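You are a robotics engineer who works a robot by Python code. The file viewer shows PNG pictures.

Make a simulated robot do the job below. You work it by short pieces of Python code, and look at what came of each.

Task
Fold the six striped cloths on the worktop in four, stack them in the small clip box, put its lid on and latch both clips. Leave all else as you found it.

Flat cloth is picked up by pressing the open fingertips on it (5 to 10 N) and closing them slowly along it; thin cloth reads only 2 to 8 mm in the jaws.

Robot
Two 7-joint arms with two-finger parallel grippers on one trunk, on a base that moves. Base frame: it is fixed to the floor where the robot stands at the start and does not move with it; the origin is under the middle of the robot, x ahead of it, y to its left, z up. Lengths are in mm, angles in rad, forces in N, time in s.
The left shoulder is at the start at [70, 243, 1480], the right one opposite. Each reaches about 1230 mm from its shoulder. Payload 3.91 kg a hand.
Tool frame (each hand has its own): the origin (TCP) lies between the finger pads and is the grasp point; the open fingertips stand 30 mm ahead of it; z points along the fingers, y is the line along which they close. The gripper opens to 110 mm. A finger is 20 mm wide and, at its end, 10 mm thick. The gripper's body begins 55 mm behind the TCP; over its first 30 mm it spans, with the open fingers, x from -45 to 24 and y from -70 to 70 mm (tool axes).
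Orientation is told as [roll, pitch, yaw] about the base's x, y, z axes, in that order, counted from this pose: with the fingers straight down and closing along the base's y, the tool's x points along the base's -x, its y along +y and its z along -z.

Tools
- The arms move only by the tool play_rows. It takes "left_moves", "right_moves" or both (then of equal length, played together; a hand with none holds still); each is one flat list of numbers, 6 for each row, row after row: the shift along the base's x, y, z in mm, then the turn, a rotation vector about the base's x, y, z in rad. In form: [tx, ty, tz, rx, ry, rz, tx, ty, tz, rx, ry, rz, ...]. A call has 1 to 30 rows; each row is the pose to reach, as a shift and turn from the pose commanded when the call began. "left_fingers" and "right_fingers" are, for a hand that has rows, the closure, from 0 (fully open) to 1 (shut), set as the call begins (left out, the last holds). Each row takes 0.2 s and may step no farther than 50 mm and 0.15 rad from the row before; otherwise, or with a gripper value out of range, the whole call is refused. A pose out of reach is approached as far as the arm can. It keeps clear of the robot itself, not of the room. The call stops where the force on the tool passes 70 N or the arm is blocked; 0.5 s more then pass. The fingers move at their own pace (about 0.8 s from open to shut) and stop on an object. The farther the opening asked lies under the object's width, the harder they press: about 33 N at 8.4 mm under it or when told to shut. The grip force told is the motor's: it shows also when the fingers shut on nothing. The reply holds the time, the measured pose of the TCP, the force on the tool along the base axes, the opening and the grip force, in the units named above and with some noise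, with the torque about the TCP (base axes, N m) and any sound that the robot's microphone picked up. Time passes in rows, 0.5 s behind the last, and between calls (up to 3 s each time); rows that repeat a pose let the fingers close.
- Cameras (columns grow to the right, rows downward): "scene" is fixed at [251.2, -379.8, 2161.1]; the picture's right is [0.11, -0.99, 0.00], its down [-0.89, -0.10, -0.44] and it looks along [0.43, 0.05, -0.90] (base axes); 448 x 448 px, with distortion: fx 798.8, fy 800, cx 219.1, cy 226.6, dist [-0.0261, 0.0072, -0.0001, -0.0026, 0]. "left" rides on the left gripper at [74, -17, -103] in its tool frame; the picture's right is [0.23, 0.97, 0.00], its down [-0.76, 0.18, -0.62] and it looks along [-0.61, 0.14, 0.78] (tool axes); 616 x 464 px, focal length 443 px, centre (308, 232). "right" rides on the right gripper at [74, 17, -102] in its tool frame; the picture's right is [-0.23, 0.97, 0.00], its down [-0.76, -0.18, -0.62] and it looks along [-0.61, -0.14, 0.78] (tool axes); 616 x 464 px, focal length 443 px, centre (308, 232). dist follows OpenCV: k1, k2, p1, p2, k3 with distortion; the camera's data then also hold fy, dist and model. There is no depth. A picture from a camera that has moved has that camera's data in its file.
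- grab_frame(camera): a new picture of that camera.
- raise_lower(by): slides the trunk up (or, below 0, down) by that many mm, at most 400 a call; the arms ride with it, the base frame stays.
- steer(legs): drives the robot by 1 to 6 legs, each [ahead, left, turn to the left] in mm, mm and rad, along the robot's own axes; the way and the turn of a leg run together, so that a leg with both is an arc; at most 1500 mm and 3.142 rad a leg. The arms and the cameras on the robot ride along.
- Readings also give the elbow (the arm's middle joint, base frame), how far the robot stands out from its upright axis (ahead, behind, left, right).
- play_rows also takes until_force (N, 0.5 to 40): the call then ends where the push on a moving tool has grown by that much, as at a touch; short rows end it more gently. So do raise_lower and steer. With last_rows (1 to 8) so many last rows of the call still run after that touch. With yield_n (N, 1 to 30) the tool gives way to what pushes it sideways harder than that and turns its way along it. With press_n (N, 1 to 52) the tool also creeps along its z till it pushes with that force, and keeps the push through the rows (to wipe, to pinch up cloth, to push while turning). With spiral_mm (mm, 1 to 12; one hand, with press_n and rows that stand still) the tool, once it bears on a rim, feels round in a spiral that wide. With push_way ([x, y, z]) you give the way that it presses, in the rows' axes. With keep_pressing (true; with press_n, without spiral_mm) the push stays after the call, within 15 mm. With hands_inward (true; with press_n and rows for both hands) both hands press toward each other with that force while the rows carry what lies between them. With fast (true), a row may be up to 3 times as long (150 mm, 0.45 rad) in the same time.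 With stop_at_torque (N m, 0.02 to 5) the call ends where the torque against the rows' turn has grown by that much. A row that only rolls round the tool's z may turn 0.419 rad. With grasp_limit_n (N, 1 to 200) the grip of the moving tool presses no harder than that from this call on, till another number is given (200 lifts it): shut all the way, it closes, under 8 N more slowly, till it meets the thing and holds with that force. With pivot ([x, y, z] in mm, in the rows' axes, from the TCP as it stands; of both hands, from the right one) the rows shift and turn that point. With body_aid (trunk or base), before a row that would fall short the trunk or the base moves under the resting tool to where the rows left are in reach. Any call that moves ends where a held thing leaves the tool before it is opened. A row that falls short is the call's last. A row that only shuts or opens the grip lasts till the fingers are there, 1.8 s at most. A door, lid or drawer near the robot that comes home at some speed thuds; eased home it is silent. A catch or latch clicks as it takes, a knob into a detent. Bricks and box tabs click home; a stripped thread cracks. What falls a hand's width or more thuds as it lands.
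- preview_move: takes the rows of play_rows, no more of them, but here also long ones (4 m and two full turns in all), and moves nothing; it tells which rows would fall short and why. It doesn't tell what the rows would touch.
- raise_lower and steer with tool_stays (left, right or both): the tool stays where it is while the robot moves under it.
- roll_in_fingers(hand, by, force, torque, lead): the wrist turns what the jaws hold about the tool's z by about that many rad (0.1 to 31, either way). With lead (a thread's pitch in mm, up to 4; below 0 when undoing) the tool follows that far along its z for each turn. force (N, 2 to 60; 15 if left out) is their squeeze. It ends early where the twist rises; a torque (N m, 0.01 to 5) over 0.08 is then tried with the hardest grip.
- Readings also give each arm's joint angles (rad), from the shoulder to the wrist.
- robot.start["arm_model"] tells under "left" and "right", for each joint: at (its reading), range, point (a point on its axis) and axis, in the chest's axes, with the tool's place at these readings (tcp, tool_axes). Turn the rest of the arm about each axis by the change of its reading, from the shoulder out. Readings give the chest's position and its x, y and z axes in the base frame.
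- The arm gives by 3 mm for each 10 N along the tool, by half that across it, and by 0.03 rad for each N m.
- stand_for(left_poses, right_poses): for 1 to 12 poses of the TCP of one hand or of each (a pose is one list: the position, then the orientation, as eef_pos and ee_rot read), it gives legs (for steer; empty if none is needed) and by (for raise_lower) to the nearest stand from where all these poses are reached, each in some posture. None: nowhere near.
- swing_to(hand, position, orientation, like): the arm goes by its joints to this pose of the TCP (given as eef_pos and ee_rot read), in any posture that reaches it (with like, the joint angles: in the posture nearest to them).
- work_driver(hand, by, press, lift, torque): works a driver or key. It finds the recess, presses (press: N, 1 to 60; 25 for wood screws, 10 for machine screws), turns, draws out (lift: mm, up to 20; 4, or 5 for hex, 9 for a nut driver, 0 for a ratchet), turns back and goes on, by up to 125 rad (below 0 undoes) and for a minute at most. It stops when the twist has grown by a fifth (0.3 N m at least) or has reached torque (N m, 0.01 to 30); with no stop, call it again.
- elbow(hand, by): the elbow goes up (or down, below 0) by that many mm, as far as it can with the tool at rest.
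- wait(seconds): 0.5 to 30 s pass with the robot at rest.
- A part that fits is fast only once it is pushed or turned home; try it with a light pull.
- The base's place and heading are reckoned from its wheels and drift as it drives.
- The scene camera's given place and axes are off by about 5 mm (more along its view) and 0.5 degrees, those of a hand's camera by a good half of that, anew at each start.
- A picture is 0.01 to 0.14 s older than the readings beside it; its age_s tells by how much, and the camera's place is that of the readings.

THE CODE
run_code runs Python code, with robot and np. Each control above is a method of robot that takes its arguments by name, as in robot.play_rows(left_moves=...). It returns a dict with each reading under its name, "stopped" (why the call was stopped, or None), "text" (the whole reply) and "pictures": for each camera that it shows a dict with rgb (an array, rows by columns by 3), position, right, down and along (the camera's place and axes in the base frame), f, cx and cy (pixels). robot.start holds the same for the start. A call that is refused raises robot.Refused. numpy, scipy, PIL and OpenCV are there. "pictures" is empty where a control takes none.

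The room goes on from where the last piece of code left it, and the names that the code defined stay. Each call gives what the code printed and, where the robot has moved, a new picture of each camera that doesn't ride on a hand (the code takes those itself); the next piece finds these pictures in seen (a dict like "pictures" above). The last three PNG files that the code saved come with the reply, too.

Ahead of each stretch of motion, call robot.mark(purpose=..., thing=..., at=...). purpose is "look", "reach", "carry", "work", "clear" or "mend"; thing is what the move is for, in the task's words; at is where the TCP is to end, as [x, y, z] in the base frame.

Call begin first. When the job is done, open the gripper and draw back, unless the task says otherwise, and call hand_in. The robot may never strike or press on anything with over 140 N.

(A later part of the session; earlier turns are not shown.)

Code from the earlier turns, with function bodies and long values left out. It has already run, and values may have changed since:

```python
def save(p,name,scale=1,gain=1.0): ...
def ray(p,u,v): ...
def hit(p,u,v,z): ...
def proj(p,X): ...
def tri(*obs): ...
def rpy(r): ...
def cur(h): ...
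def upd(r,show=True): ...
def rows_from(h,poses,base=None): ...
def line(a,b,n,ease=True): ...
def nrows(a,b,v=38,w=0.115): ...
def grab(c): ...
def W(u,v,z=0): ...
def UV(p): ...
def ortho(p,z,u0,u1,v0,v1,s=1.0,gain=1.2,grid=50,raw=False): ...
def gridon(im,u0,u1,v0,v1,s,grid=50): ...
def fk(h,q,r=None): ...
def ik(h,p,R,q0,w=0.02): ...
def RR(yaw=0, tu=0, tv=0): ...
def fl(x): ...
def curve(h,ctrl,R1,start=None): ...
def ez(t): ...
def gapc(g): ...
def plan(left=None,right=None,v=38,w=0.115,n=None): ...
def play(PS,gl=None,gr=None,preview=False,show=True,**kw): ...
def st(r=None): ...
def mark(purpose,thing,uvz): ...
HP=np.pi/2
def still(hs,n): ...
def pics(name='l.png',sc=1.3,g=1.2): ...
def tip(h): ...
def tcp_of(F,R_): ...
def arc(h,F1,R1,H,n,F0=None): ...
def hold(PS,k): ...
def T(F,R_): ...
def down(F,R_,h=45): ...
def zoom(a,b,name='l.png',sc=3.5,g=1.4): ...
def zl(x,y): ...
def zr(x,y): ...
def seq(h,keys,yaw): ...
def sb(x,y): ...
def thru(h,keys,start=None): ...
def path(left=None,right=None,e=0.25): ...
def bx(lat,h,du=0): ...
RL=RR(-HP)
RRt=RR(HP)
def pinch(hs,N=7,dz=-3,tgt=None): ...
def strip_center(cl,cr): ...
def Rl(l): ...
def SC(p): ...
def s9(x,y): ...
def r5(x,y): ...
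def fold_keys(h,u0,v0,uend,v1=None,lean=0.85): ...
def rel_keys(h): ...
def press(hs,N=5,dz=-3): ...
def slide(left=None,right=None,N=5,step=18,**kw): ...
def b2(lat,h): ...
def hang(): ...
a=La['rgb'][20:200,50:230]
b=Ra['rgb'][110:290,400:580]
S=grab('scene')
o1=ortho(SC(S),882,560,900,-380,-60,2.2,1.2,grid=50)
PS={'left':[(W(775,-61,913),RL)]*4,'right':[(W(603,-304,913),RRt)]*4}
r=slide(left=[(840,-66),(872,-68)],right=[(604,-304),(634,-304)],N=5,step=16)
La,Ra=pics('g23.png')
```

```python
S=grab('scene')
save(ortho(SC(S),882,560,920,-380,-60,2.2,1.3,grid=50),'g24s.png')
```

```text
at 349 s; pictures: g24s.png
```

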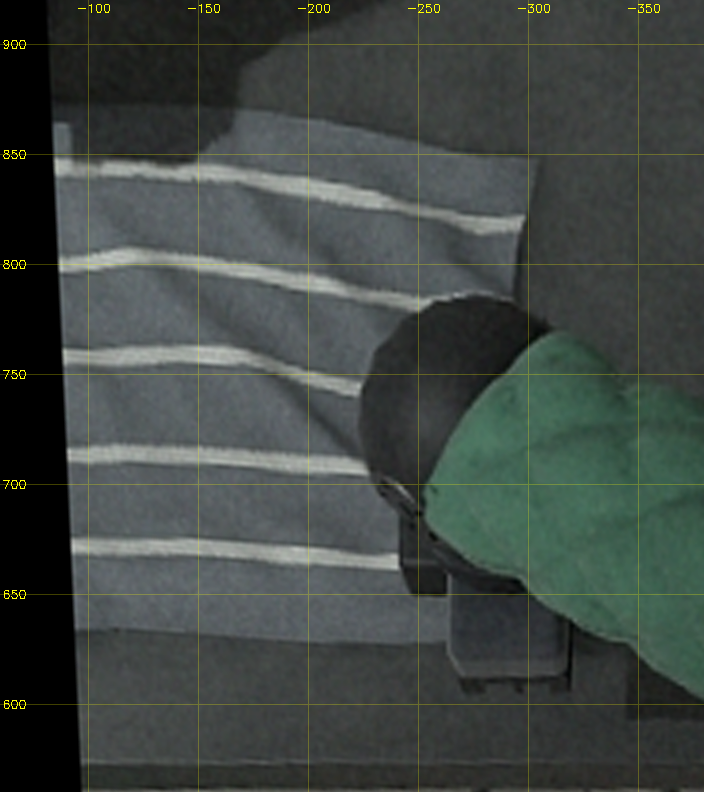

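```python
mark('mend','grey cloth',T((838,-294,889),RRt))
l=tip('left');rr=tip('right')
PS=path(left=[((l[0]-4,l[1]+2,915),RL,16),((760,-56,950),RL,36),((655,-58,935),RL,30),((644,-60,915),RL,14)],
        right=[((rr[0]+4,rr[1]-2,915),RRt,16),((735,-302,950),RRt,36),((830,-296,935),RRt,30),((838,-294,915),RRt,14)])
play(PS)
La,Ra=pics('g25.png')
S=grab('scene')
save(ortho(SC(S),882,560,920,-380,-60,2.2,1.3,grid=50),'g25s.png')
```

```text
t=351.5 stop=None
  left uvz [645.  -59.2 943.3] rot [0.0, -0.003, -1.569] F [0.1 0.1 0.3] gap 0.0 gf 4.2 elb [ 652.  448. 1144.]
  right uvz [ 838.7 -293.2  943.9] rot [-0.002, -0.005, 1.574] F [-0.1 -0.1  0.5] gap 0.0 gf 2.8 elb [ 445. -541. 1342.]
at 351 s; pictures: scene, g25.png, g25s.png
```

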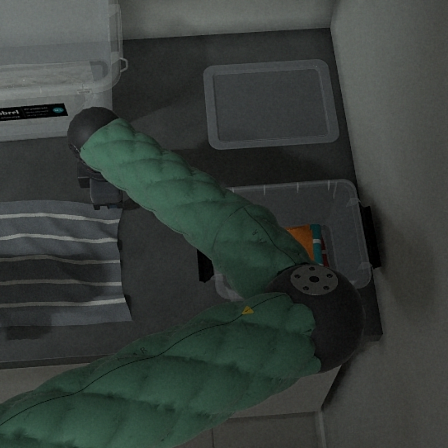

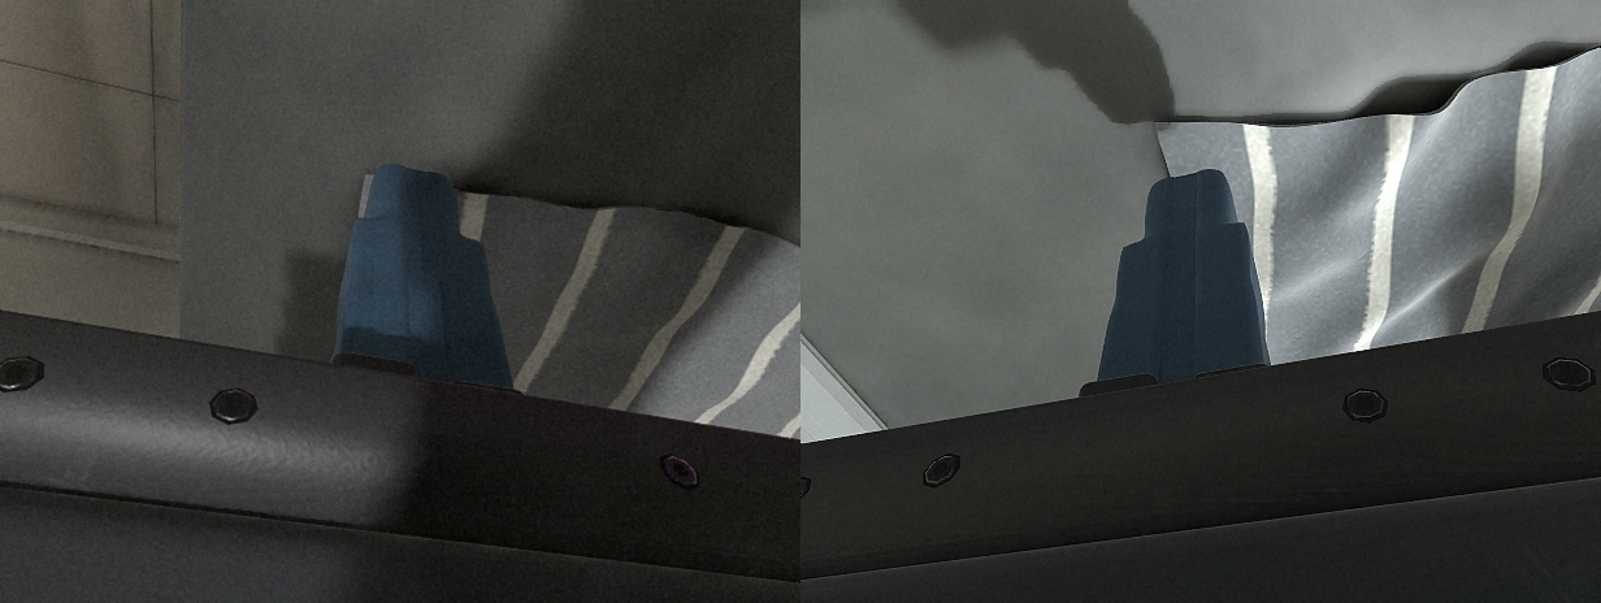

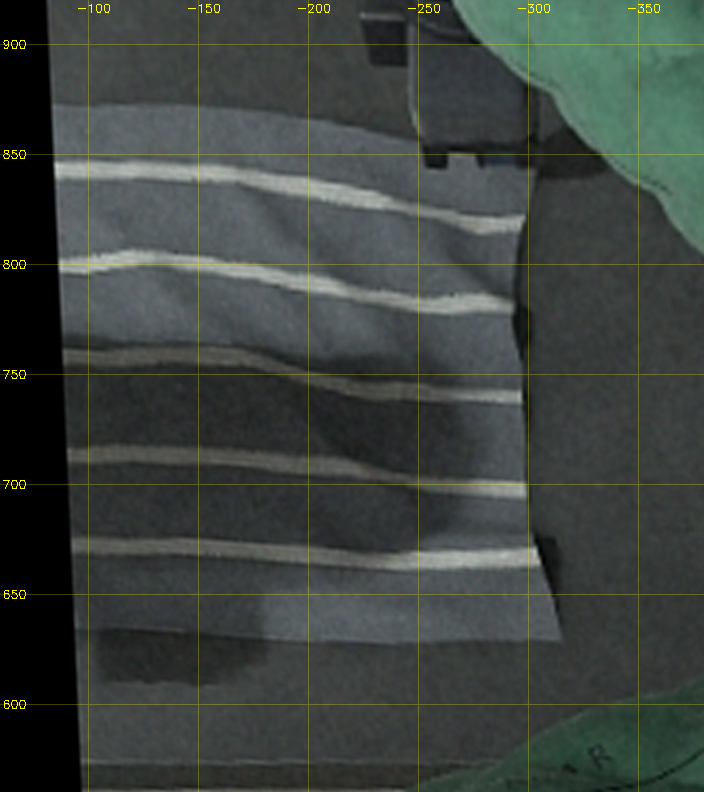

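```python
NL=UV(hit(La,364/1.3,174/1.3,882));FR=UV(hit(Ra,(1155-801)/1.3,123/1.3,882));print(NL,FR,np.linalg.norm(NL-FR))
PS={'left':[(W(NL[0]+8,NL[1]-8,z),RL) for z in(928,916,913,913,913)],'right':[(W(FR[0]-8,FR[1]+9,z),RRt) for z in(928,916,913,913,913)]}
r=play(PS,press_n=5,show=False)
if min(r[h+'_wrist_force'][2] for h in('left','right'))<3: r=play(still(('left','right'),3),press_n=5,show=False)
st(r)
l=tip('left');rr=tip('right')
r=slide(left=[(l[0]-1,l[1])],right=[(rr[0]+25,rr[1]-6)],N=5,step=9)
La,Ra=pics('g26.png')
S=grab('scene')
save(ortho(SC(S),882,560,920,-380,-60,2.2,1.3,grid=50),'g26s.png')
```

```text
[636.1 -65.6 882. ] [ 849.6 -305.3  882. ] 321.0473399716814
t=352.7 stop=None
  left uvz [643.7 -74.4 911.4] rot [-0.002, -0.003, -1.578] F [1.1 0.8 8.5] gap 0.0 gf 4.9 elb [ 644.  431. 1133.]
  right uvz [ 841.7 -296.4  911.7] rot [-0.002, 0.004, 1.572] F [-1.1 -0.3  8.4] gap 0.0 gf 2.8 elb [ 453. -532. 1326.]
t=353.7 stop=None
  left uvz [643.  -74.5 911.5] rot [-0.002, -0.002, -1.578] F [1.1 0.5 4.7] gap 0.0 gf 5.1 elb [ 643.  430. 1132.]
  right uvz [ 865.8 -302.7  911.8] rot [0.002, 0.002, 1.573] F [-1.4  0.3  4.7] gap 0.0 gf 2.8 elb [ 464. -524. 1322.]
at 354 s; pictures: scene, g26.png, g26s.png
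```

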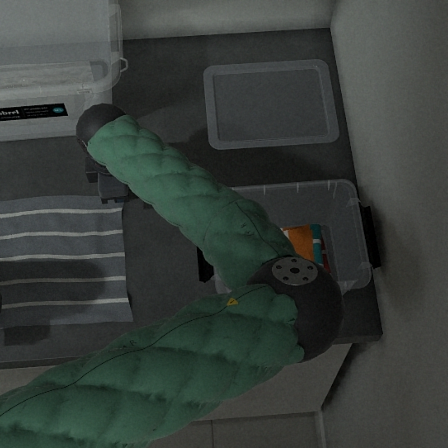

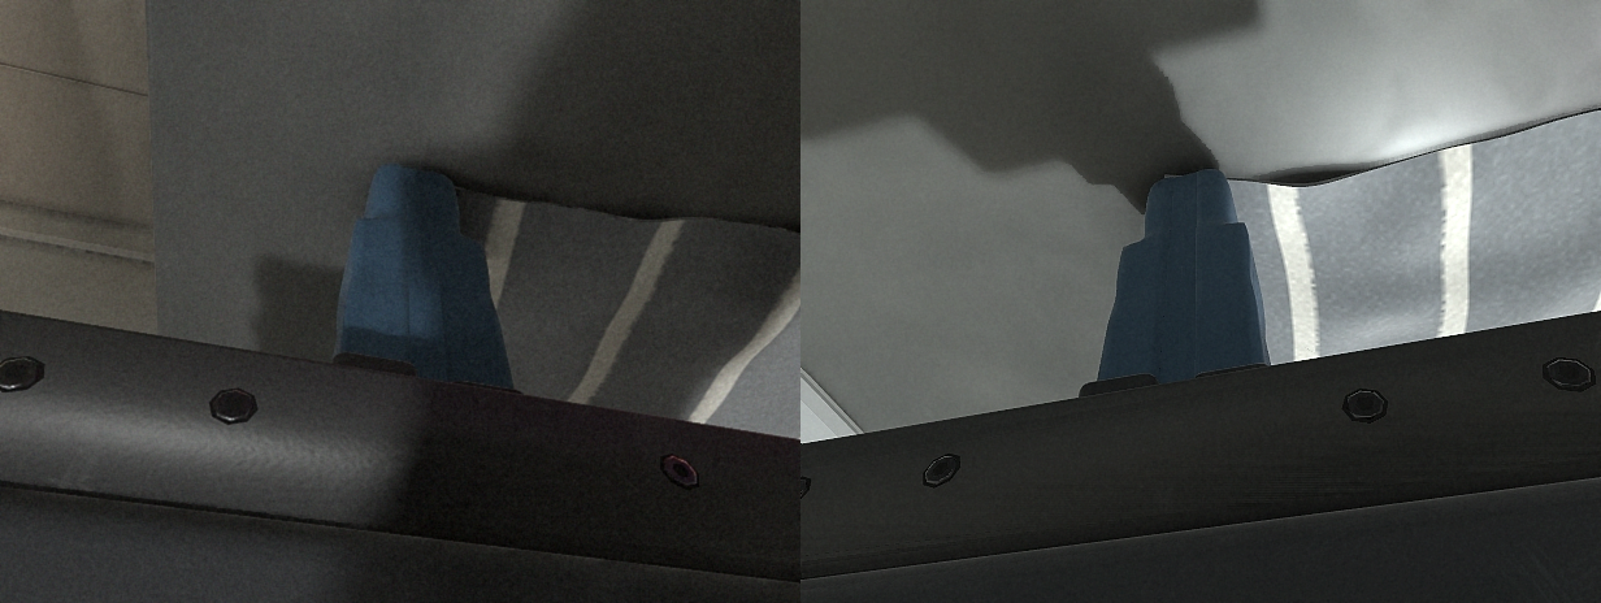

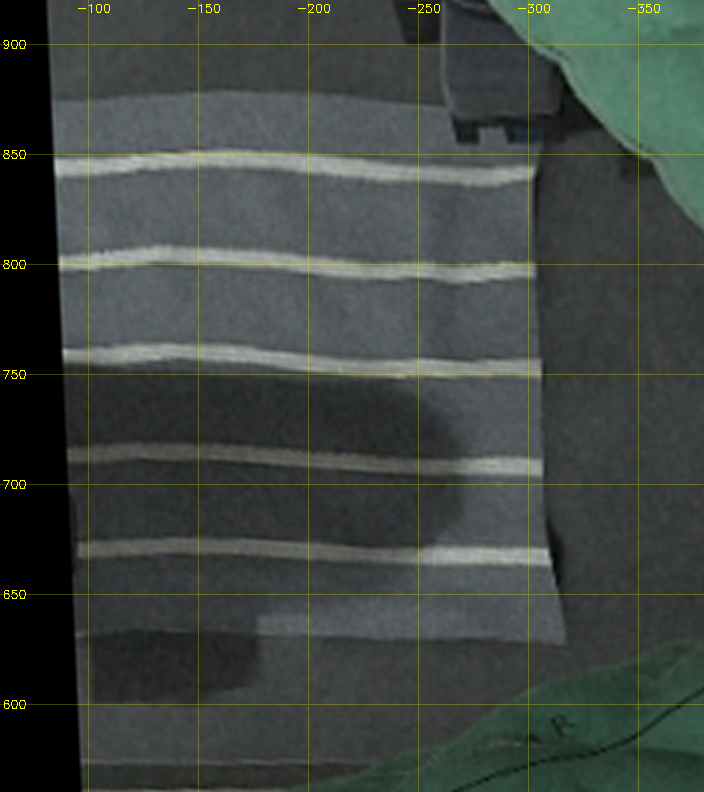

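```python
print(UV(hit(La,668/1.3,221/1.3,882)),UV(hit(La,799/1.3,232/1.3,882)))
mark('reach','grey cloth',T((755,-90,881),RL))
l=tip('left');rr=tip('right')
PS=path(left=[((l[0]+4,l[1],910),RL,16),((700,-84,935),RL,30),((755,-90,922),RL,20)],
        right=[((rr[0]-4,rr[1],910),RRt,16),((808,-292,935),RRt,30),((750,-284,922),RRt,20)])
play(PS)
La,Ra=pics('g27.png')
```

```text
[712.7 -60.6 882. ] [748.4 -55.9 882. ]
t=355.5 stop=None
  left uvz [754.8 -89.8 951. ] rot [0.002, 0.002, -1.567] F [0.1 0.1 0.7] gap 0.0 gf 5.1 elb [ 673.  411. 1171.]
  right uvz [ 750.  -284.2  950.5] rot [0.0, 0.002, 1.566] F [-0.1  0.1  0.6] gap 0.0 gf 3.0 elb [ 392. -567. 1362.]
at 356 s; pictures: scene, g27.png
```

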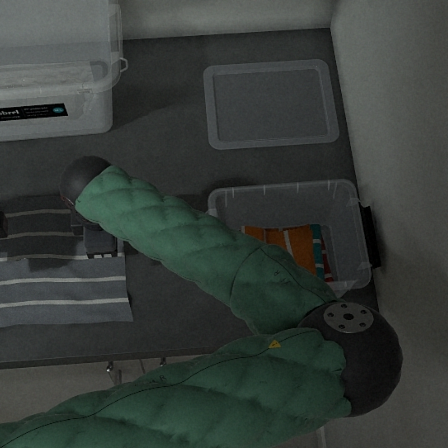

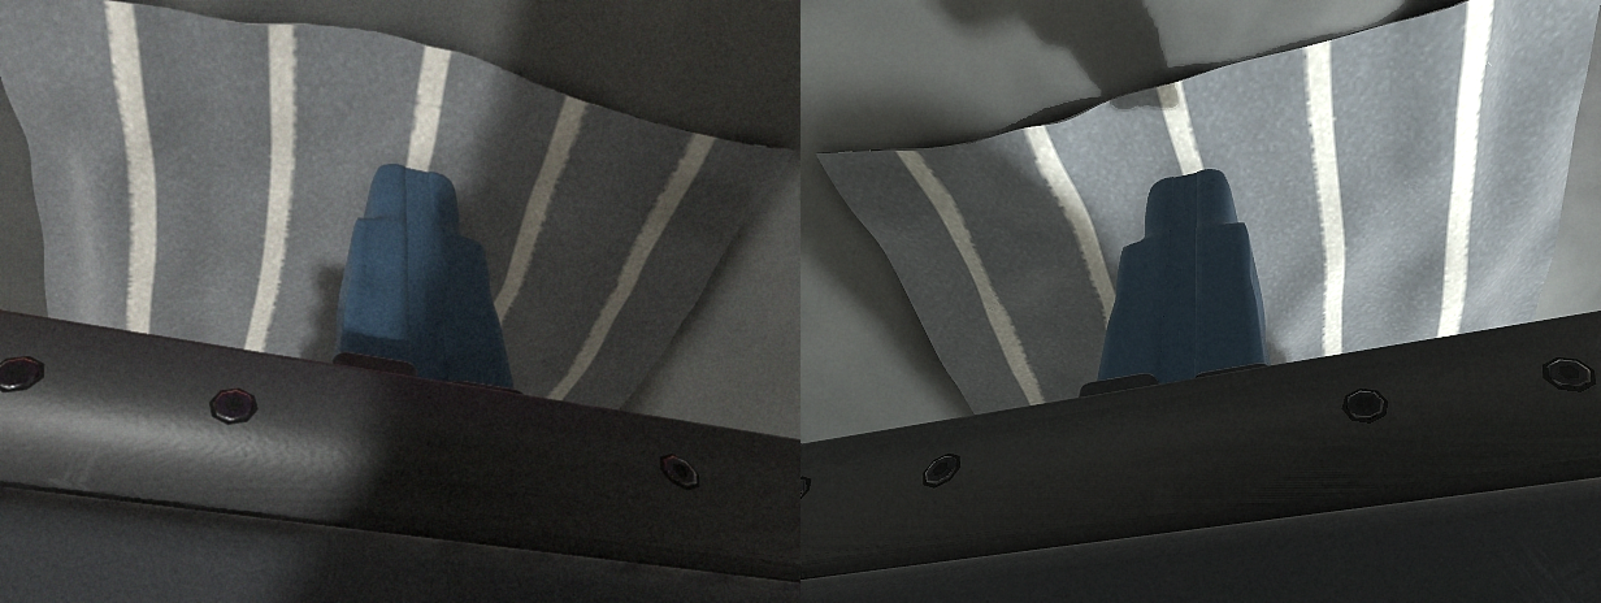

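```python
def HL(x,y,z=882): return np.round(UV(hit(La,x/1.3,y/1.3,z)),1)
def HR(x,y,z=882): return np.round(UV(hit(Ra,(x-801)/1.3,y/1.3,z)),1)
print('L stripes',[HL(*p) for p in[(120,2),(282,25),(438,48),(578,98),(705,135)]],'ends',HL(30,150),HL(760,205),'mid',HL(422,150))
print('R stripes',[HR(*p) for p in[(905,151),(1036,127),(1172,83),(1319,44),(1482,0)]],'ends',HR(817,154),HR(860,218),HR(1580,100),'mid',HR(1190,160))
```

```text
L stripes [array([672.7, -65.3, 882. ]), array([715.6, -61. , 882. ]), array([759. , -56.9, 882. ]), array([803.2, -60.9, 882. ]), array([846.1, -62.5, 882. ])] ends [ 642.6 -115.5  882. ] [877.5 -80.2 882. ] mid [762.3 -87.3 882. ]
R stripes [array([ 841.3, -304.2,  882. ]), array([ 797.8, -301.8,  882. ]), array([ 753.6, -304.8,  882. ]), array([ 710.5, -305.6,  882. ]), array([ 666.5, -306.5,  882. ])] ends [ 869.  -309.8  882. ] [ 869.5 -286.   882. ] [ 636.3 -271.6  882. ] mid [ 754.4 -280.2  882. ]
at 356 s; pictures: none, as the robot has not moved
```

```python
PS=path(left=[((757.5,-82,889),RL,12)],right=[((751,-283,889),RRt,12)])
play(PS,gl=33,gr=33)
r=pinch(('left','right'),7)
La,Ra=pics('g28.png')
```

```text
t=356.6 stop=None
  left uvz [757.2 -81.2 917.9] rot [0.0, 0.002, -1.567] F [0.  0.1 0.4] gap 33.0 gf 0.1 elb [ 668.  415. 1162.]
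  right uvz [ 751.4 -282.7  919. ] rot [0.002, 0.0, 1.574] F [-0.  -0.2  0.5] gap 33.0 gf 0.0 elb [ 400. -560. 1347.]
press [9.2, 6.9]
t=359.8 stop=None
  left uvz [757.1 -82.3 911.4] rot [-0.002, 0.0, -1.571] F [ 0.  -1.   6.2] gap 2.2 gf 26.0 elb [ 665.  414. 1160.]
  right uvz [ 751.9 -282.4  911.6] rot [-0.002, 0.002, 1.573] F [-1.7 -0.7  7.9] gap 2.2 gf 25.9 elb [ 402. -559. 1343.]
at 360 s; pictures: scene, g28.png
```

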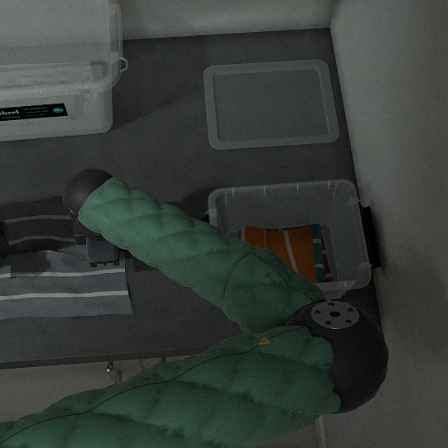

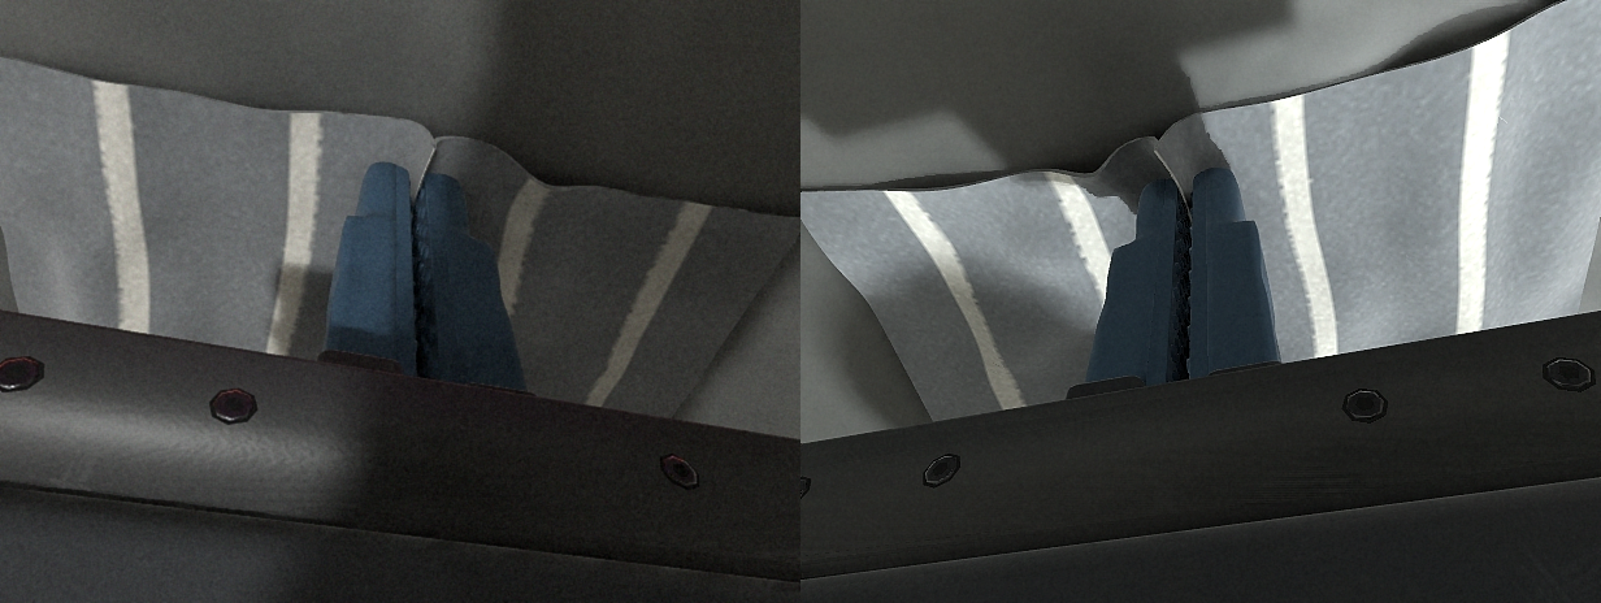

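```python
mark('work','grey cloth',T((652,-82,899),RR(-HP,tu=-.85)))
PS=path(left=fold_keys('left',757,-82,655,-82),right=fold_keys('right',752,-282.5,655,-283))
play(PS)
La,Ra=pics('g29.png')
```

```text
t=363.7 stop=None
  left uvz [630.3 -81.3 915.9] rot [0.85, -0.002, -1.569] F [0.5 0.1 0.6] gap 2.2 gf 25.4 elb [ 660.  379. 1156.]
  right uvz [ 628.3 -283.4  916.6] rot [-0.848, -0.007, 1.574] F [ 0.3 -1.5  0.5] gap 2.2 gf 25.8 elb [ 283. -594. 1383.]
at 364 s; pictures: scene, g29.png
```

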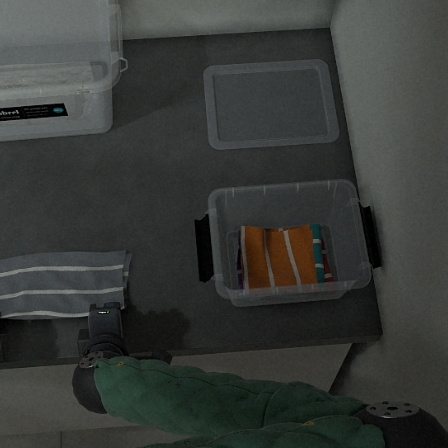

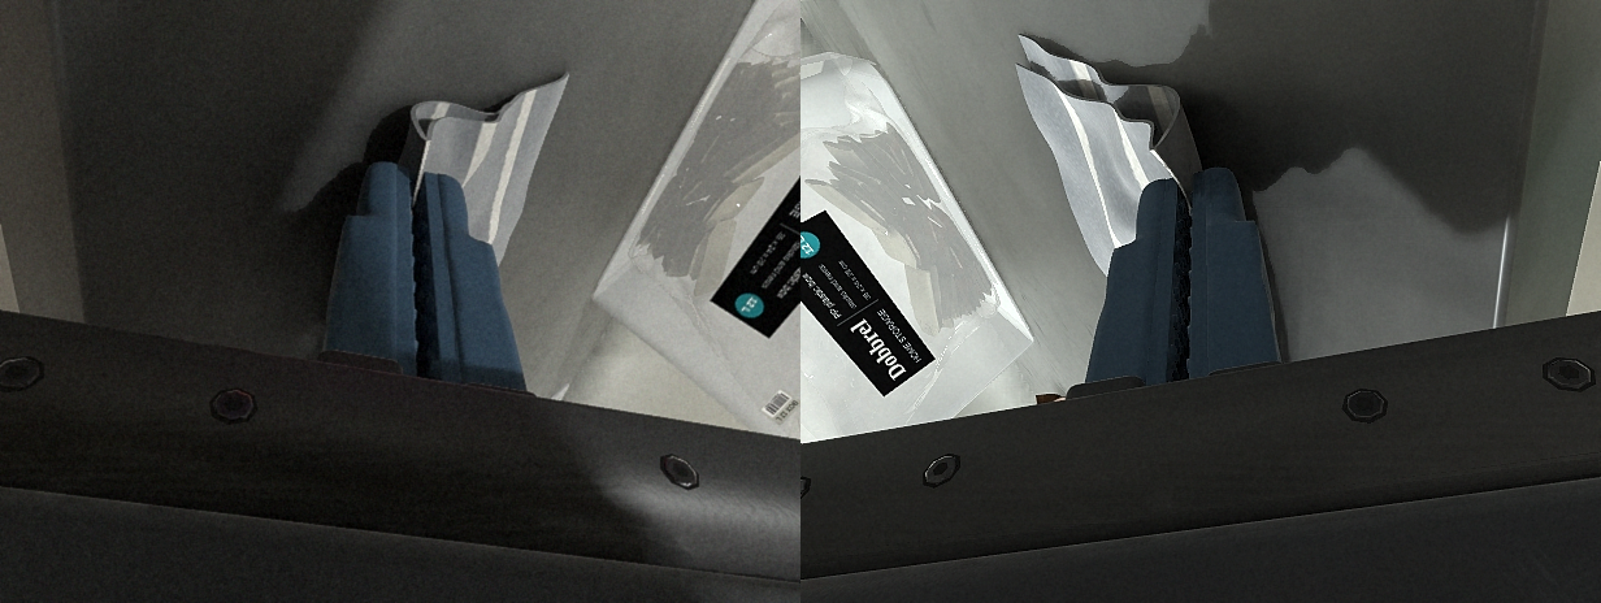

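```python
mark('reach','grey cloth',T((688,-185,965),RR(0)))
PS=hold(path(left=rel_keys('left')+[((615,-55,945),RR(-HP,tu=-.28),20),((700,40,1030),RR(-HP*.6,tu=-.1),30),((880,160,1060),RR(0),30)],
             right=rel_keys('right')+[((620,-272,940),RR(HP*.8,tu=-.28),25),((688,-185,965),RR(0),25)]),2)
print(len(PS['left']))
play(PS,preview=True)
```

```text
23
every row is in reach
at 364 s; pictures: scene
```

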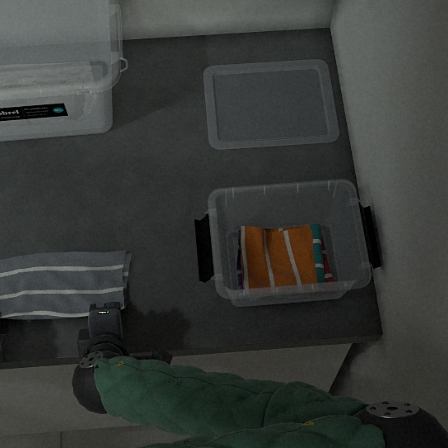

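```python
play(PS,gl=16,gr=16)
La,Ra=pics('g30.png')
S=grab('scene')
save(ortho(Ra,884,620,820,-340,-20,2.6,1.2,grid=20),'g30o.png')
```

```text
t=369.0 stop=None
  left uvz [ 880.   159.9 1090. ] rot [0.007, 0.0, 0.0] F [0.1 0.3 0.3] gap 16.4 gf 0.0 elb [ 652.  604. 1197.]
  right uvz [ 689.3 -185.   995.4] rot [-0.0, 0.007, -0.002] F [-0.3 -0.4  0.2] gap 16.4 gf 0.1 elb [ 386. -561. 1335.]
at 369 s; pictures: scene, g30.png, g30o.png
```

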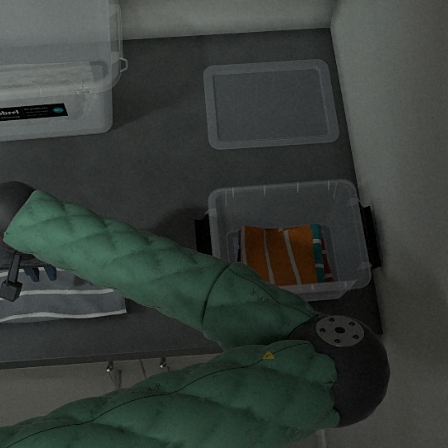

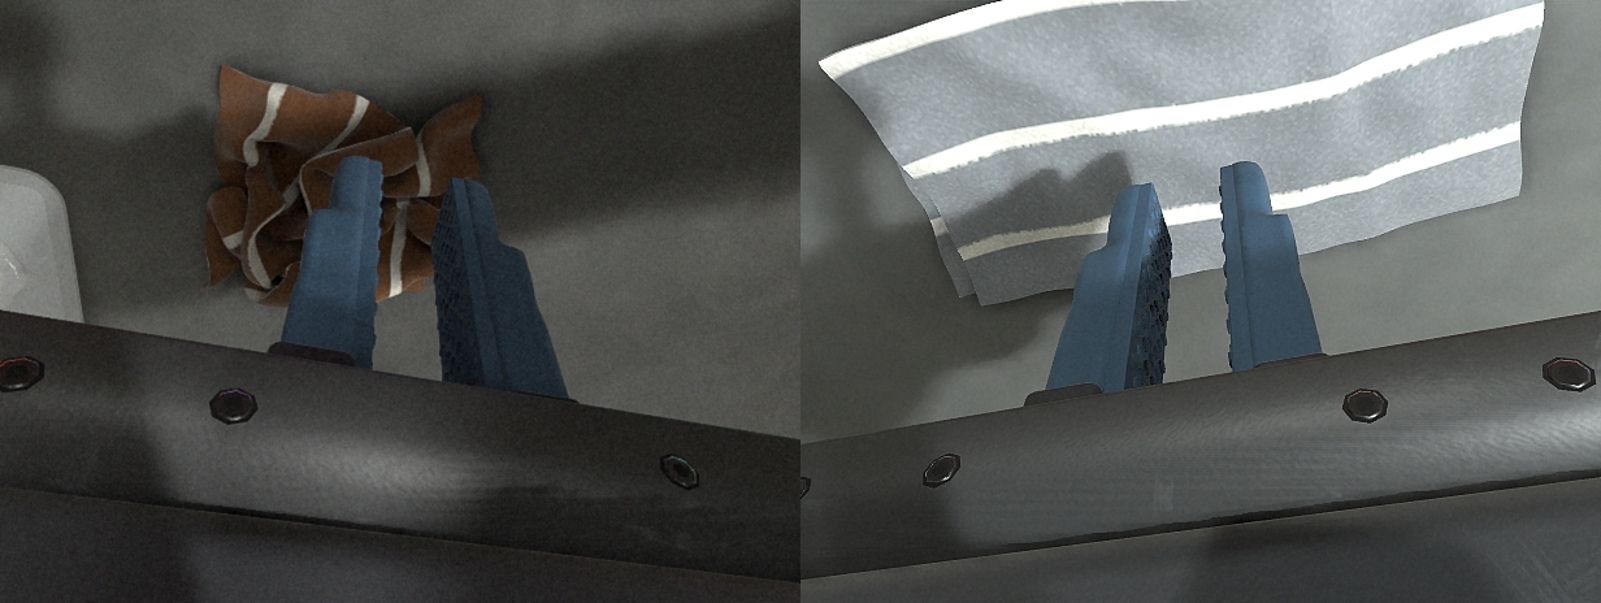

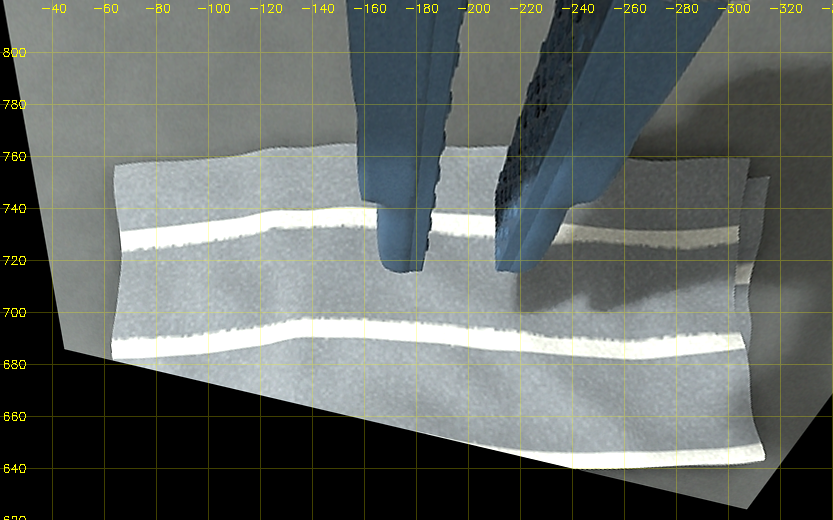

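```python
Lb0=La
PS=path(right=[((701,-188,891),RR(0),18)])
play(PS,gr=40)
r=pinch(('right',),8)
La,Ra=pics('g31.png')
```

```text
t=370.3 stop=None
  left uvz [ 879.9  159.6 1089.7] rot [0.009, -0.002, -0.002] F [0.1 0.3 0.4] gap 16.4 gf 0.1 elb [ 652.  604. 1197.]
  right uvz [ 701.  -188.4  920.3] rot [0.003, 0.003, 0.007] F [-0.1 -0.2  0.5] gap 40.2 gf 0.1 elb [ 399. -546. 1303.]
press [5.4]
t=373.3 stop=None
  left uvz [ 879.7  159.7 1089.8] rot [0.009, -0.002, -0.002] F [0.1 0.4 0.3] gap 16.4 gf 0.1 elb [ 652.  604. 1197.]
  right uvz [ 700.9 -187.4  912.1] rot [0.002, -0.003, 0.007] F [-0.2  0.2  7.9] gap 7.6 gf 25.3 elb [ 400. -544. 1299.]
at 373 s; pictures: scene, g31.png
```

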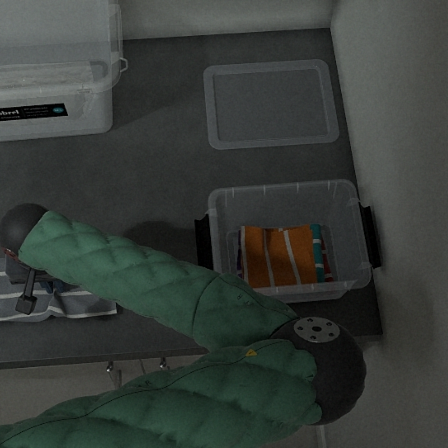

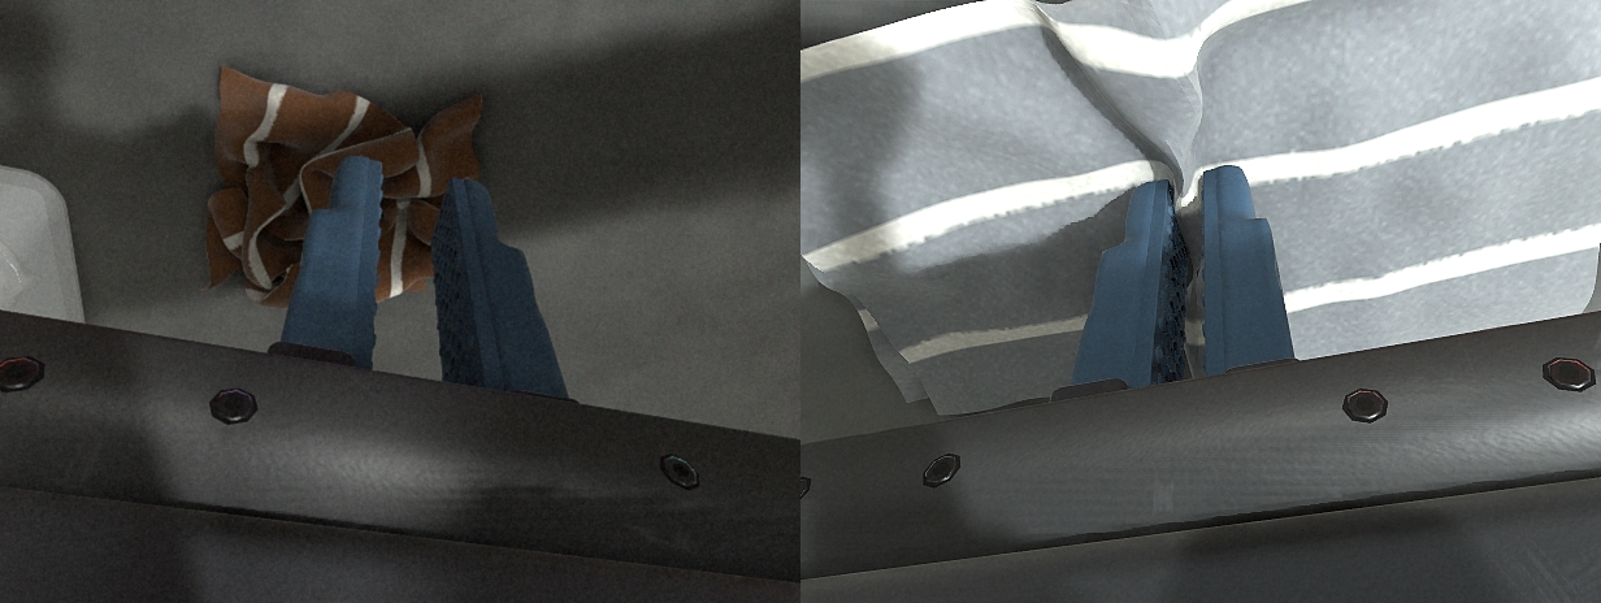

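```python
a=Ra['rgb'][60:310,190:410]
S=grab('scene')
b=S['rgb'][240:365,0:140]
import cv2
b=cv2.resize(b,(280,250),interpolation=cv2.INTER_CUBIC)
save(np.hstack([a,np.clip(b*1.5,0,255).astype(np.uint8)]),'g32.png',3.2,1.1)
```

```text
at 373 s; pictures: g32.png
```

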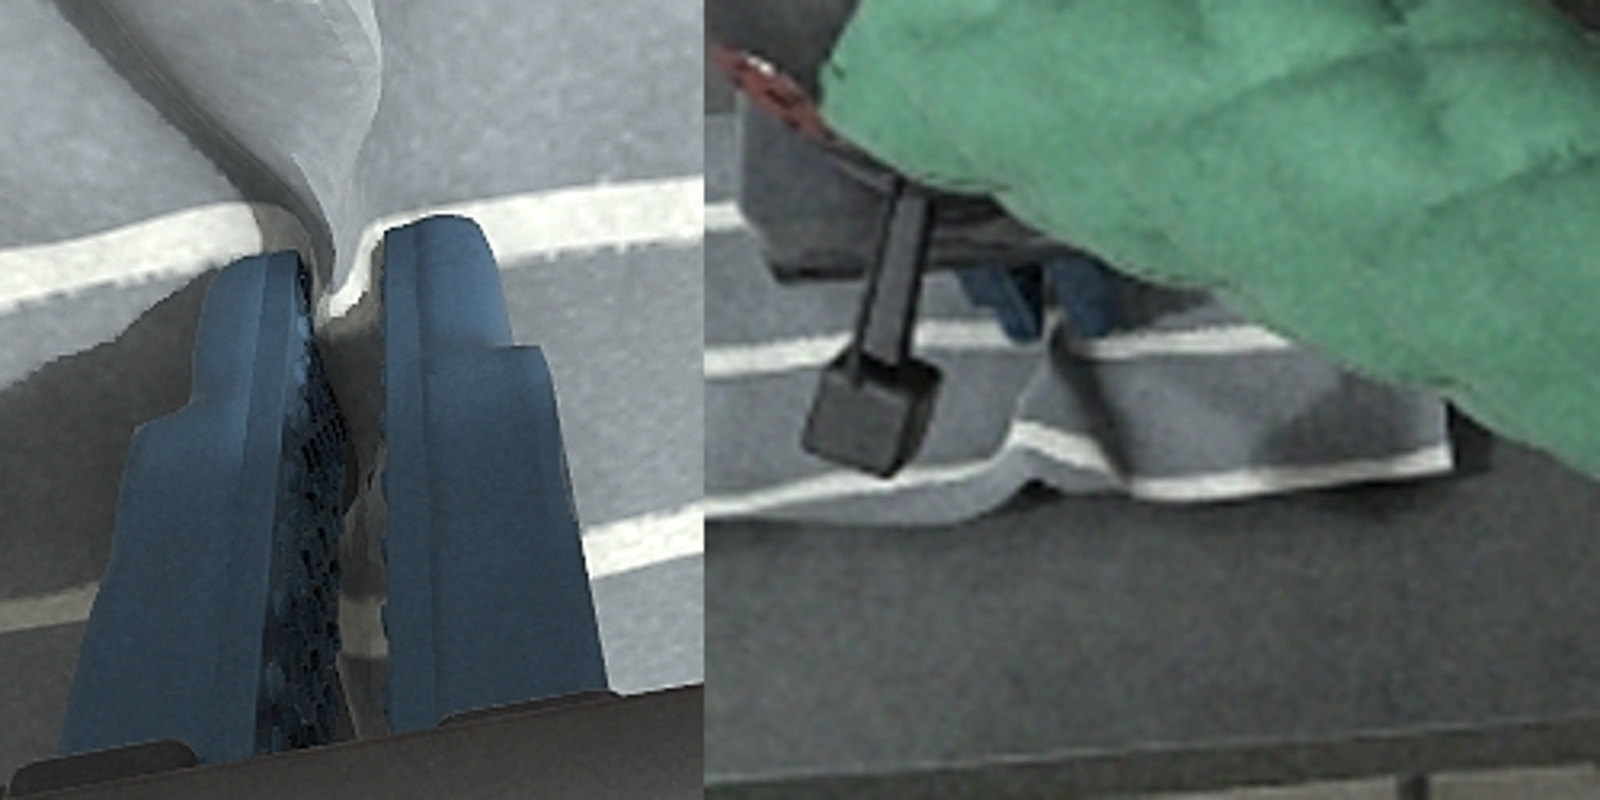

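```python
mark('mend','grey cloth',tuple(UV(cur('right')[0])))
r=play(still(('right',),3),gr=56,press_n=7)
La,Ra1=pics('g33.png')
r=play(still(('right',),3),gr=0,press_n=8,grasp_limit_n=7)
La,Ra=pics('g34.png')
```

```text
t=374.5 stop=None
  left uvz [ 879.6  159.6 1089.9] rot [0.009, -0.002, -0.002] F [0.1 0.4 0.3] gap 16.4 gf 0.0 elb [ 652.  604. 1197.]
  right uvz [ 701.2 -187.9  912.1] rot [-0.002, -0.004, 0.009] F [ 0.5 -1.6  7.3] gap 55.8 gf 0.0 elb [ 400. -544. 1298.]
t=379.4 stop=None
  left uvz [ 879.7  159.7 1089.7] rot [0.009, -0.002, -0.0] F [0.1 0.5 0.4] gap 16.4 gf 0.1 elb [ 652.  604. 1197.]
  right uvz [ 700.7 -187.5  912.1] rot [-0.0, -0.009, 0.007] F [0.3 1.2 7.8] gap 3.6 gf 8.0 elb [ 399. -545. 1298.]
at 379 s; pictures: scene, g33.png, g34.png
```

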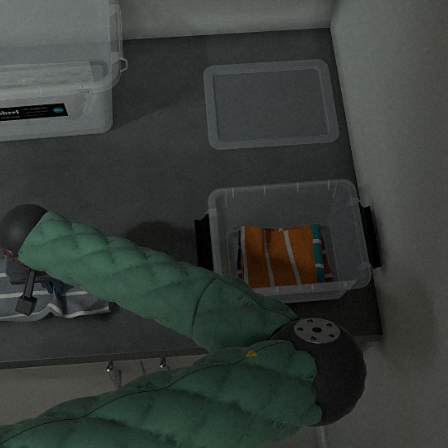

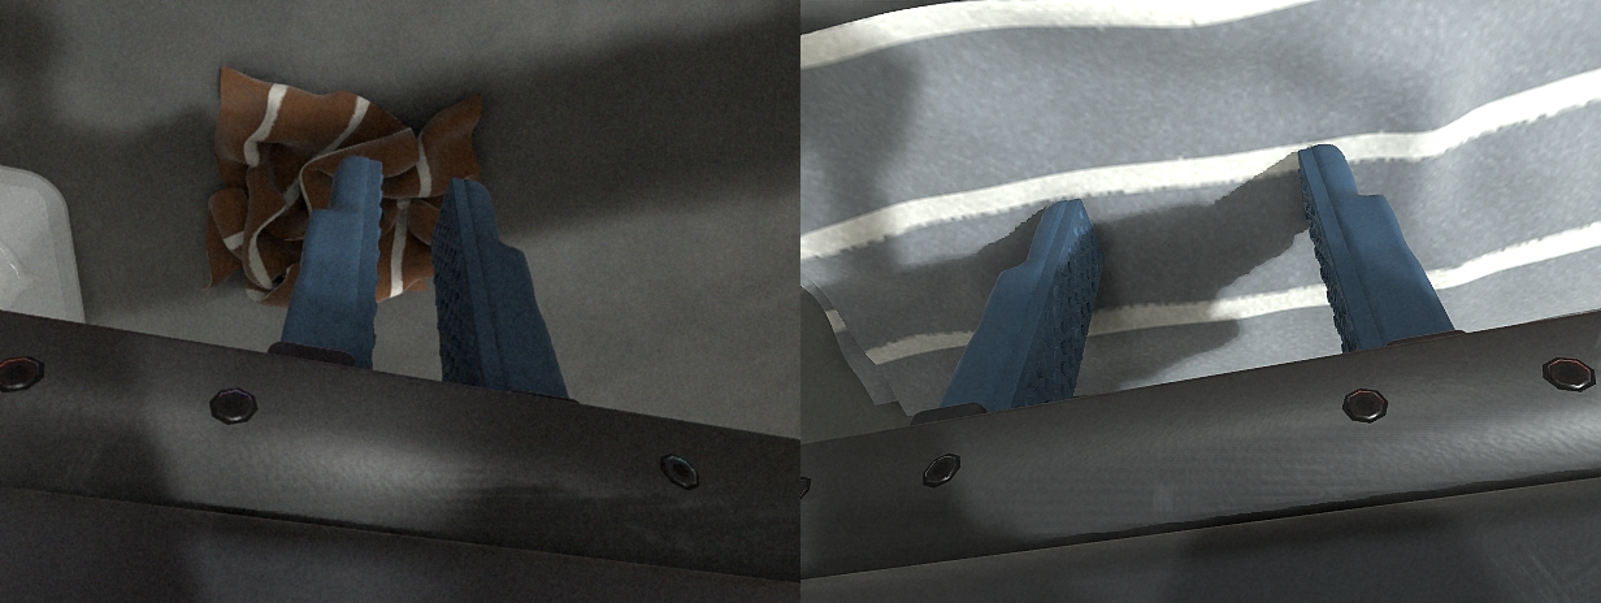

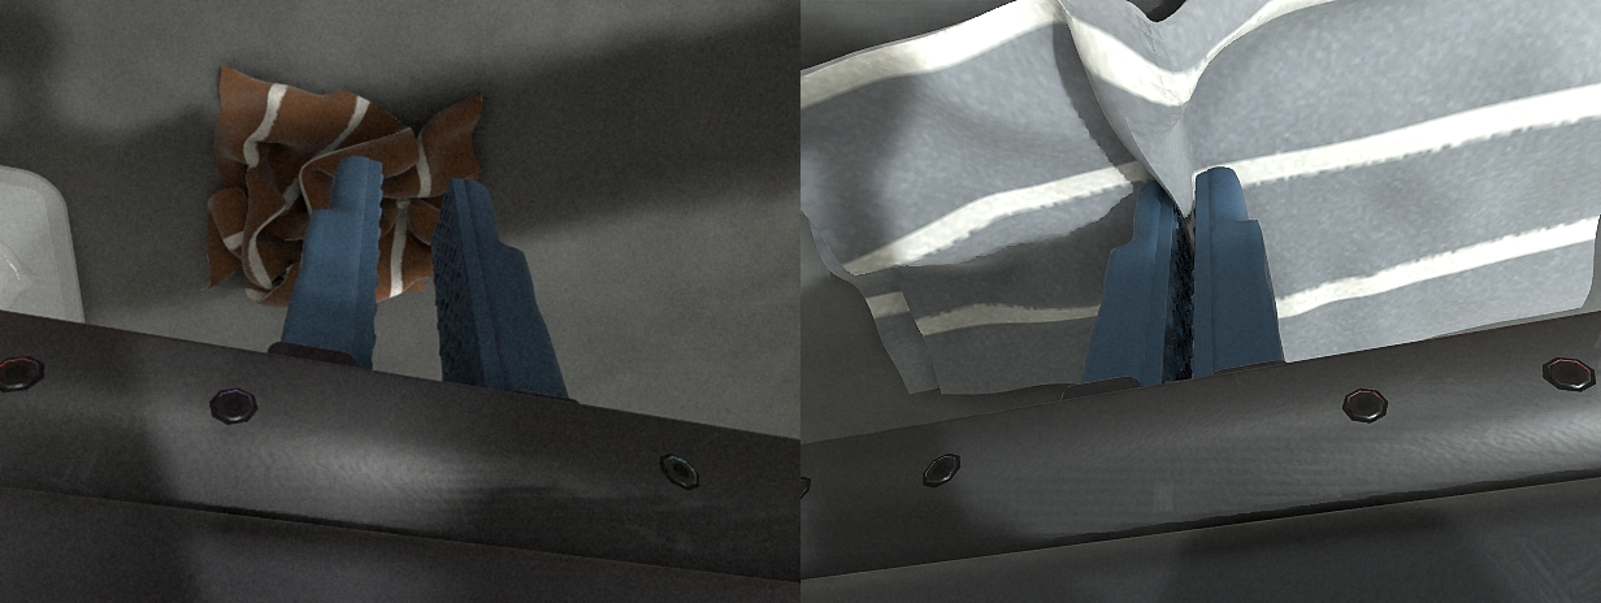

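```python
r=play(still(('right',),2),gr=0,press_n=6,grasp_limit_n=25)
g=r['right_gripper_opening'] if 'right_gripper_opening' in r else None
print([k for k in r if 'right' in k])
```

```text
t=380.2 stop=None
  left uvz [ 879.7  159.6 1089.8] rot [0.009, -0.002, -0.002] F [0.1 0.5 0.4] gap 16.4 gf 0.0 elb [ 652.  604. 1197.]
  right uvz [ 700.6 -187.9  912.3] rot [0.004, -0.002, 0.009] F [0.6 0.8 5. ] gap 3.0 gf 33.2 elb [ 399. -545. 1298.]
['right_eef_pos', 'right_ee_rot', 'right_wrist_force', 'right_mean force', 'right_ft_torque', 'right_finger_gap', 'right_gripper_force', 'right_joint angles', 'right_elbow', "right joints allow a turn about the tool's z of"]
at 380 s; pictures: scene
```

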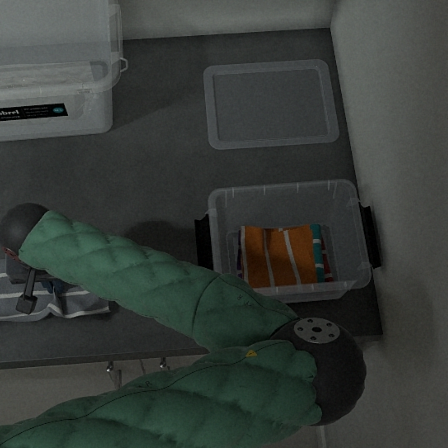

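```python
mark('carry','grey cloth',(705,-330,1170))
PS=plan(right=([(701,-188,1060),(702,-190,1165),(705,-330,1170)],RR(0)),v=30)
play(PS)
La,Ra=pics('g35.png')
S=grab('scene')
save(S['rgb'][130:400,0:400],'g35s.png',3,1.5)
```

```text
t=383.0 stop=None
  left uvz [ 879.6  159.5 1089.9] rot [0.009, -0.002, -0.002] F [-0.   0.5  0.4] gap 16.4 gf 0.1 elb [ 652.  605. 1197.]
  right uvz [ 704.9 -330.6 1168. ] rot [-0.005, 0.0, 0.0] F [-0.4  0.2  0.3] gap 3.0 gf 33.7 elb [ 288. -602. 1455.]
at 384 s; pictures: scene, g35.png, g35s.png
```

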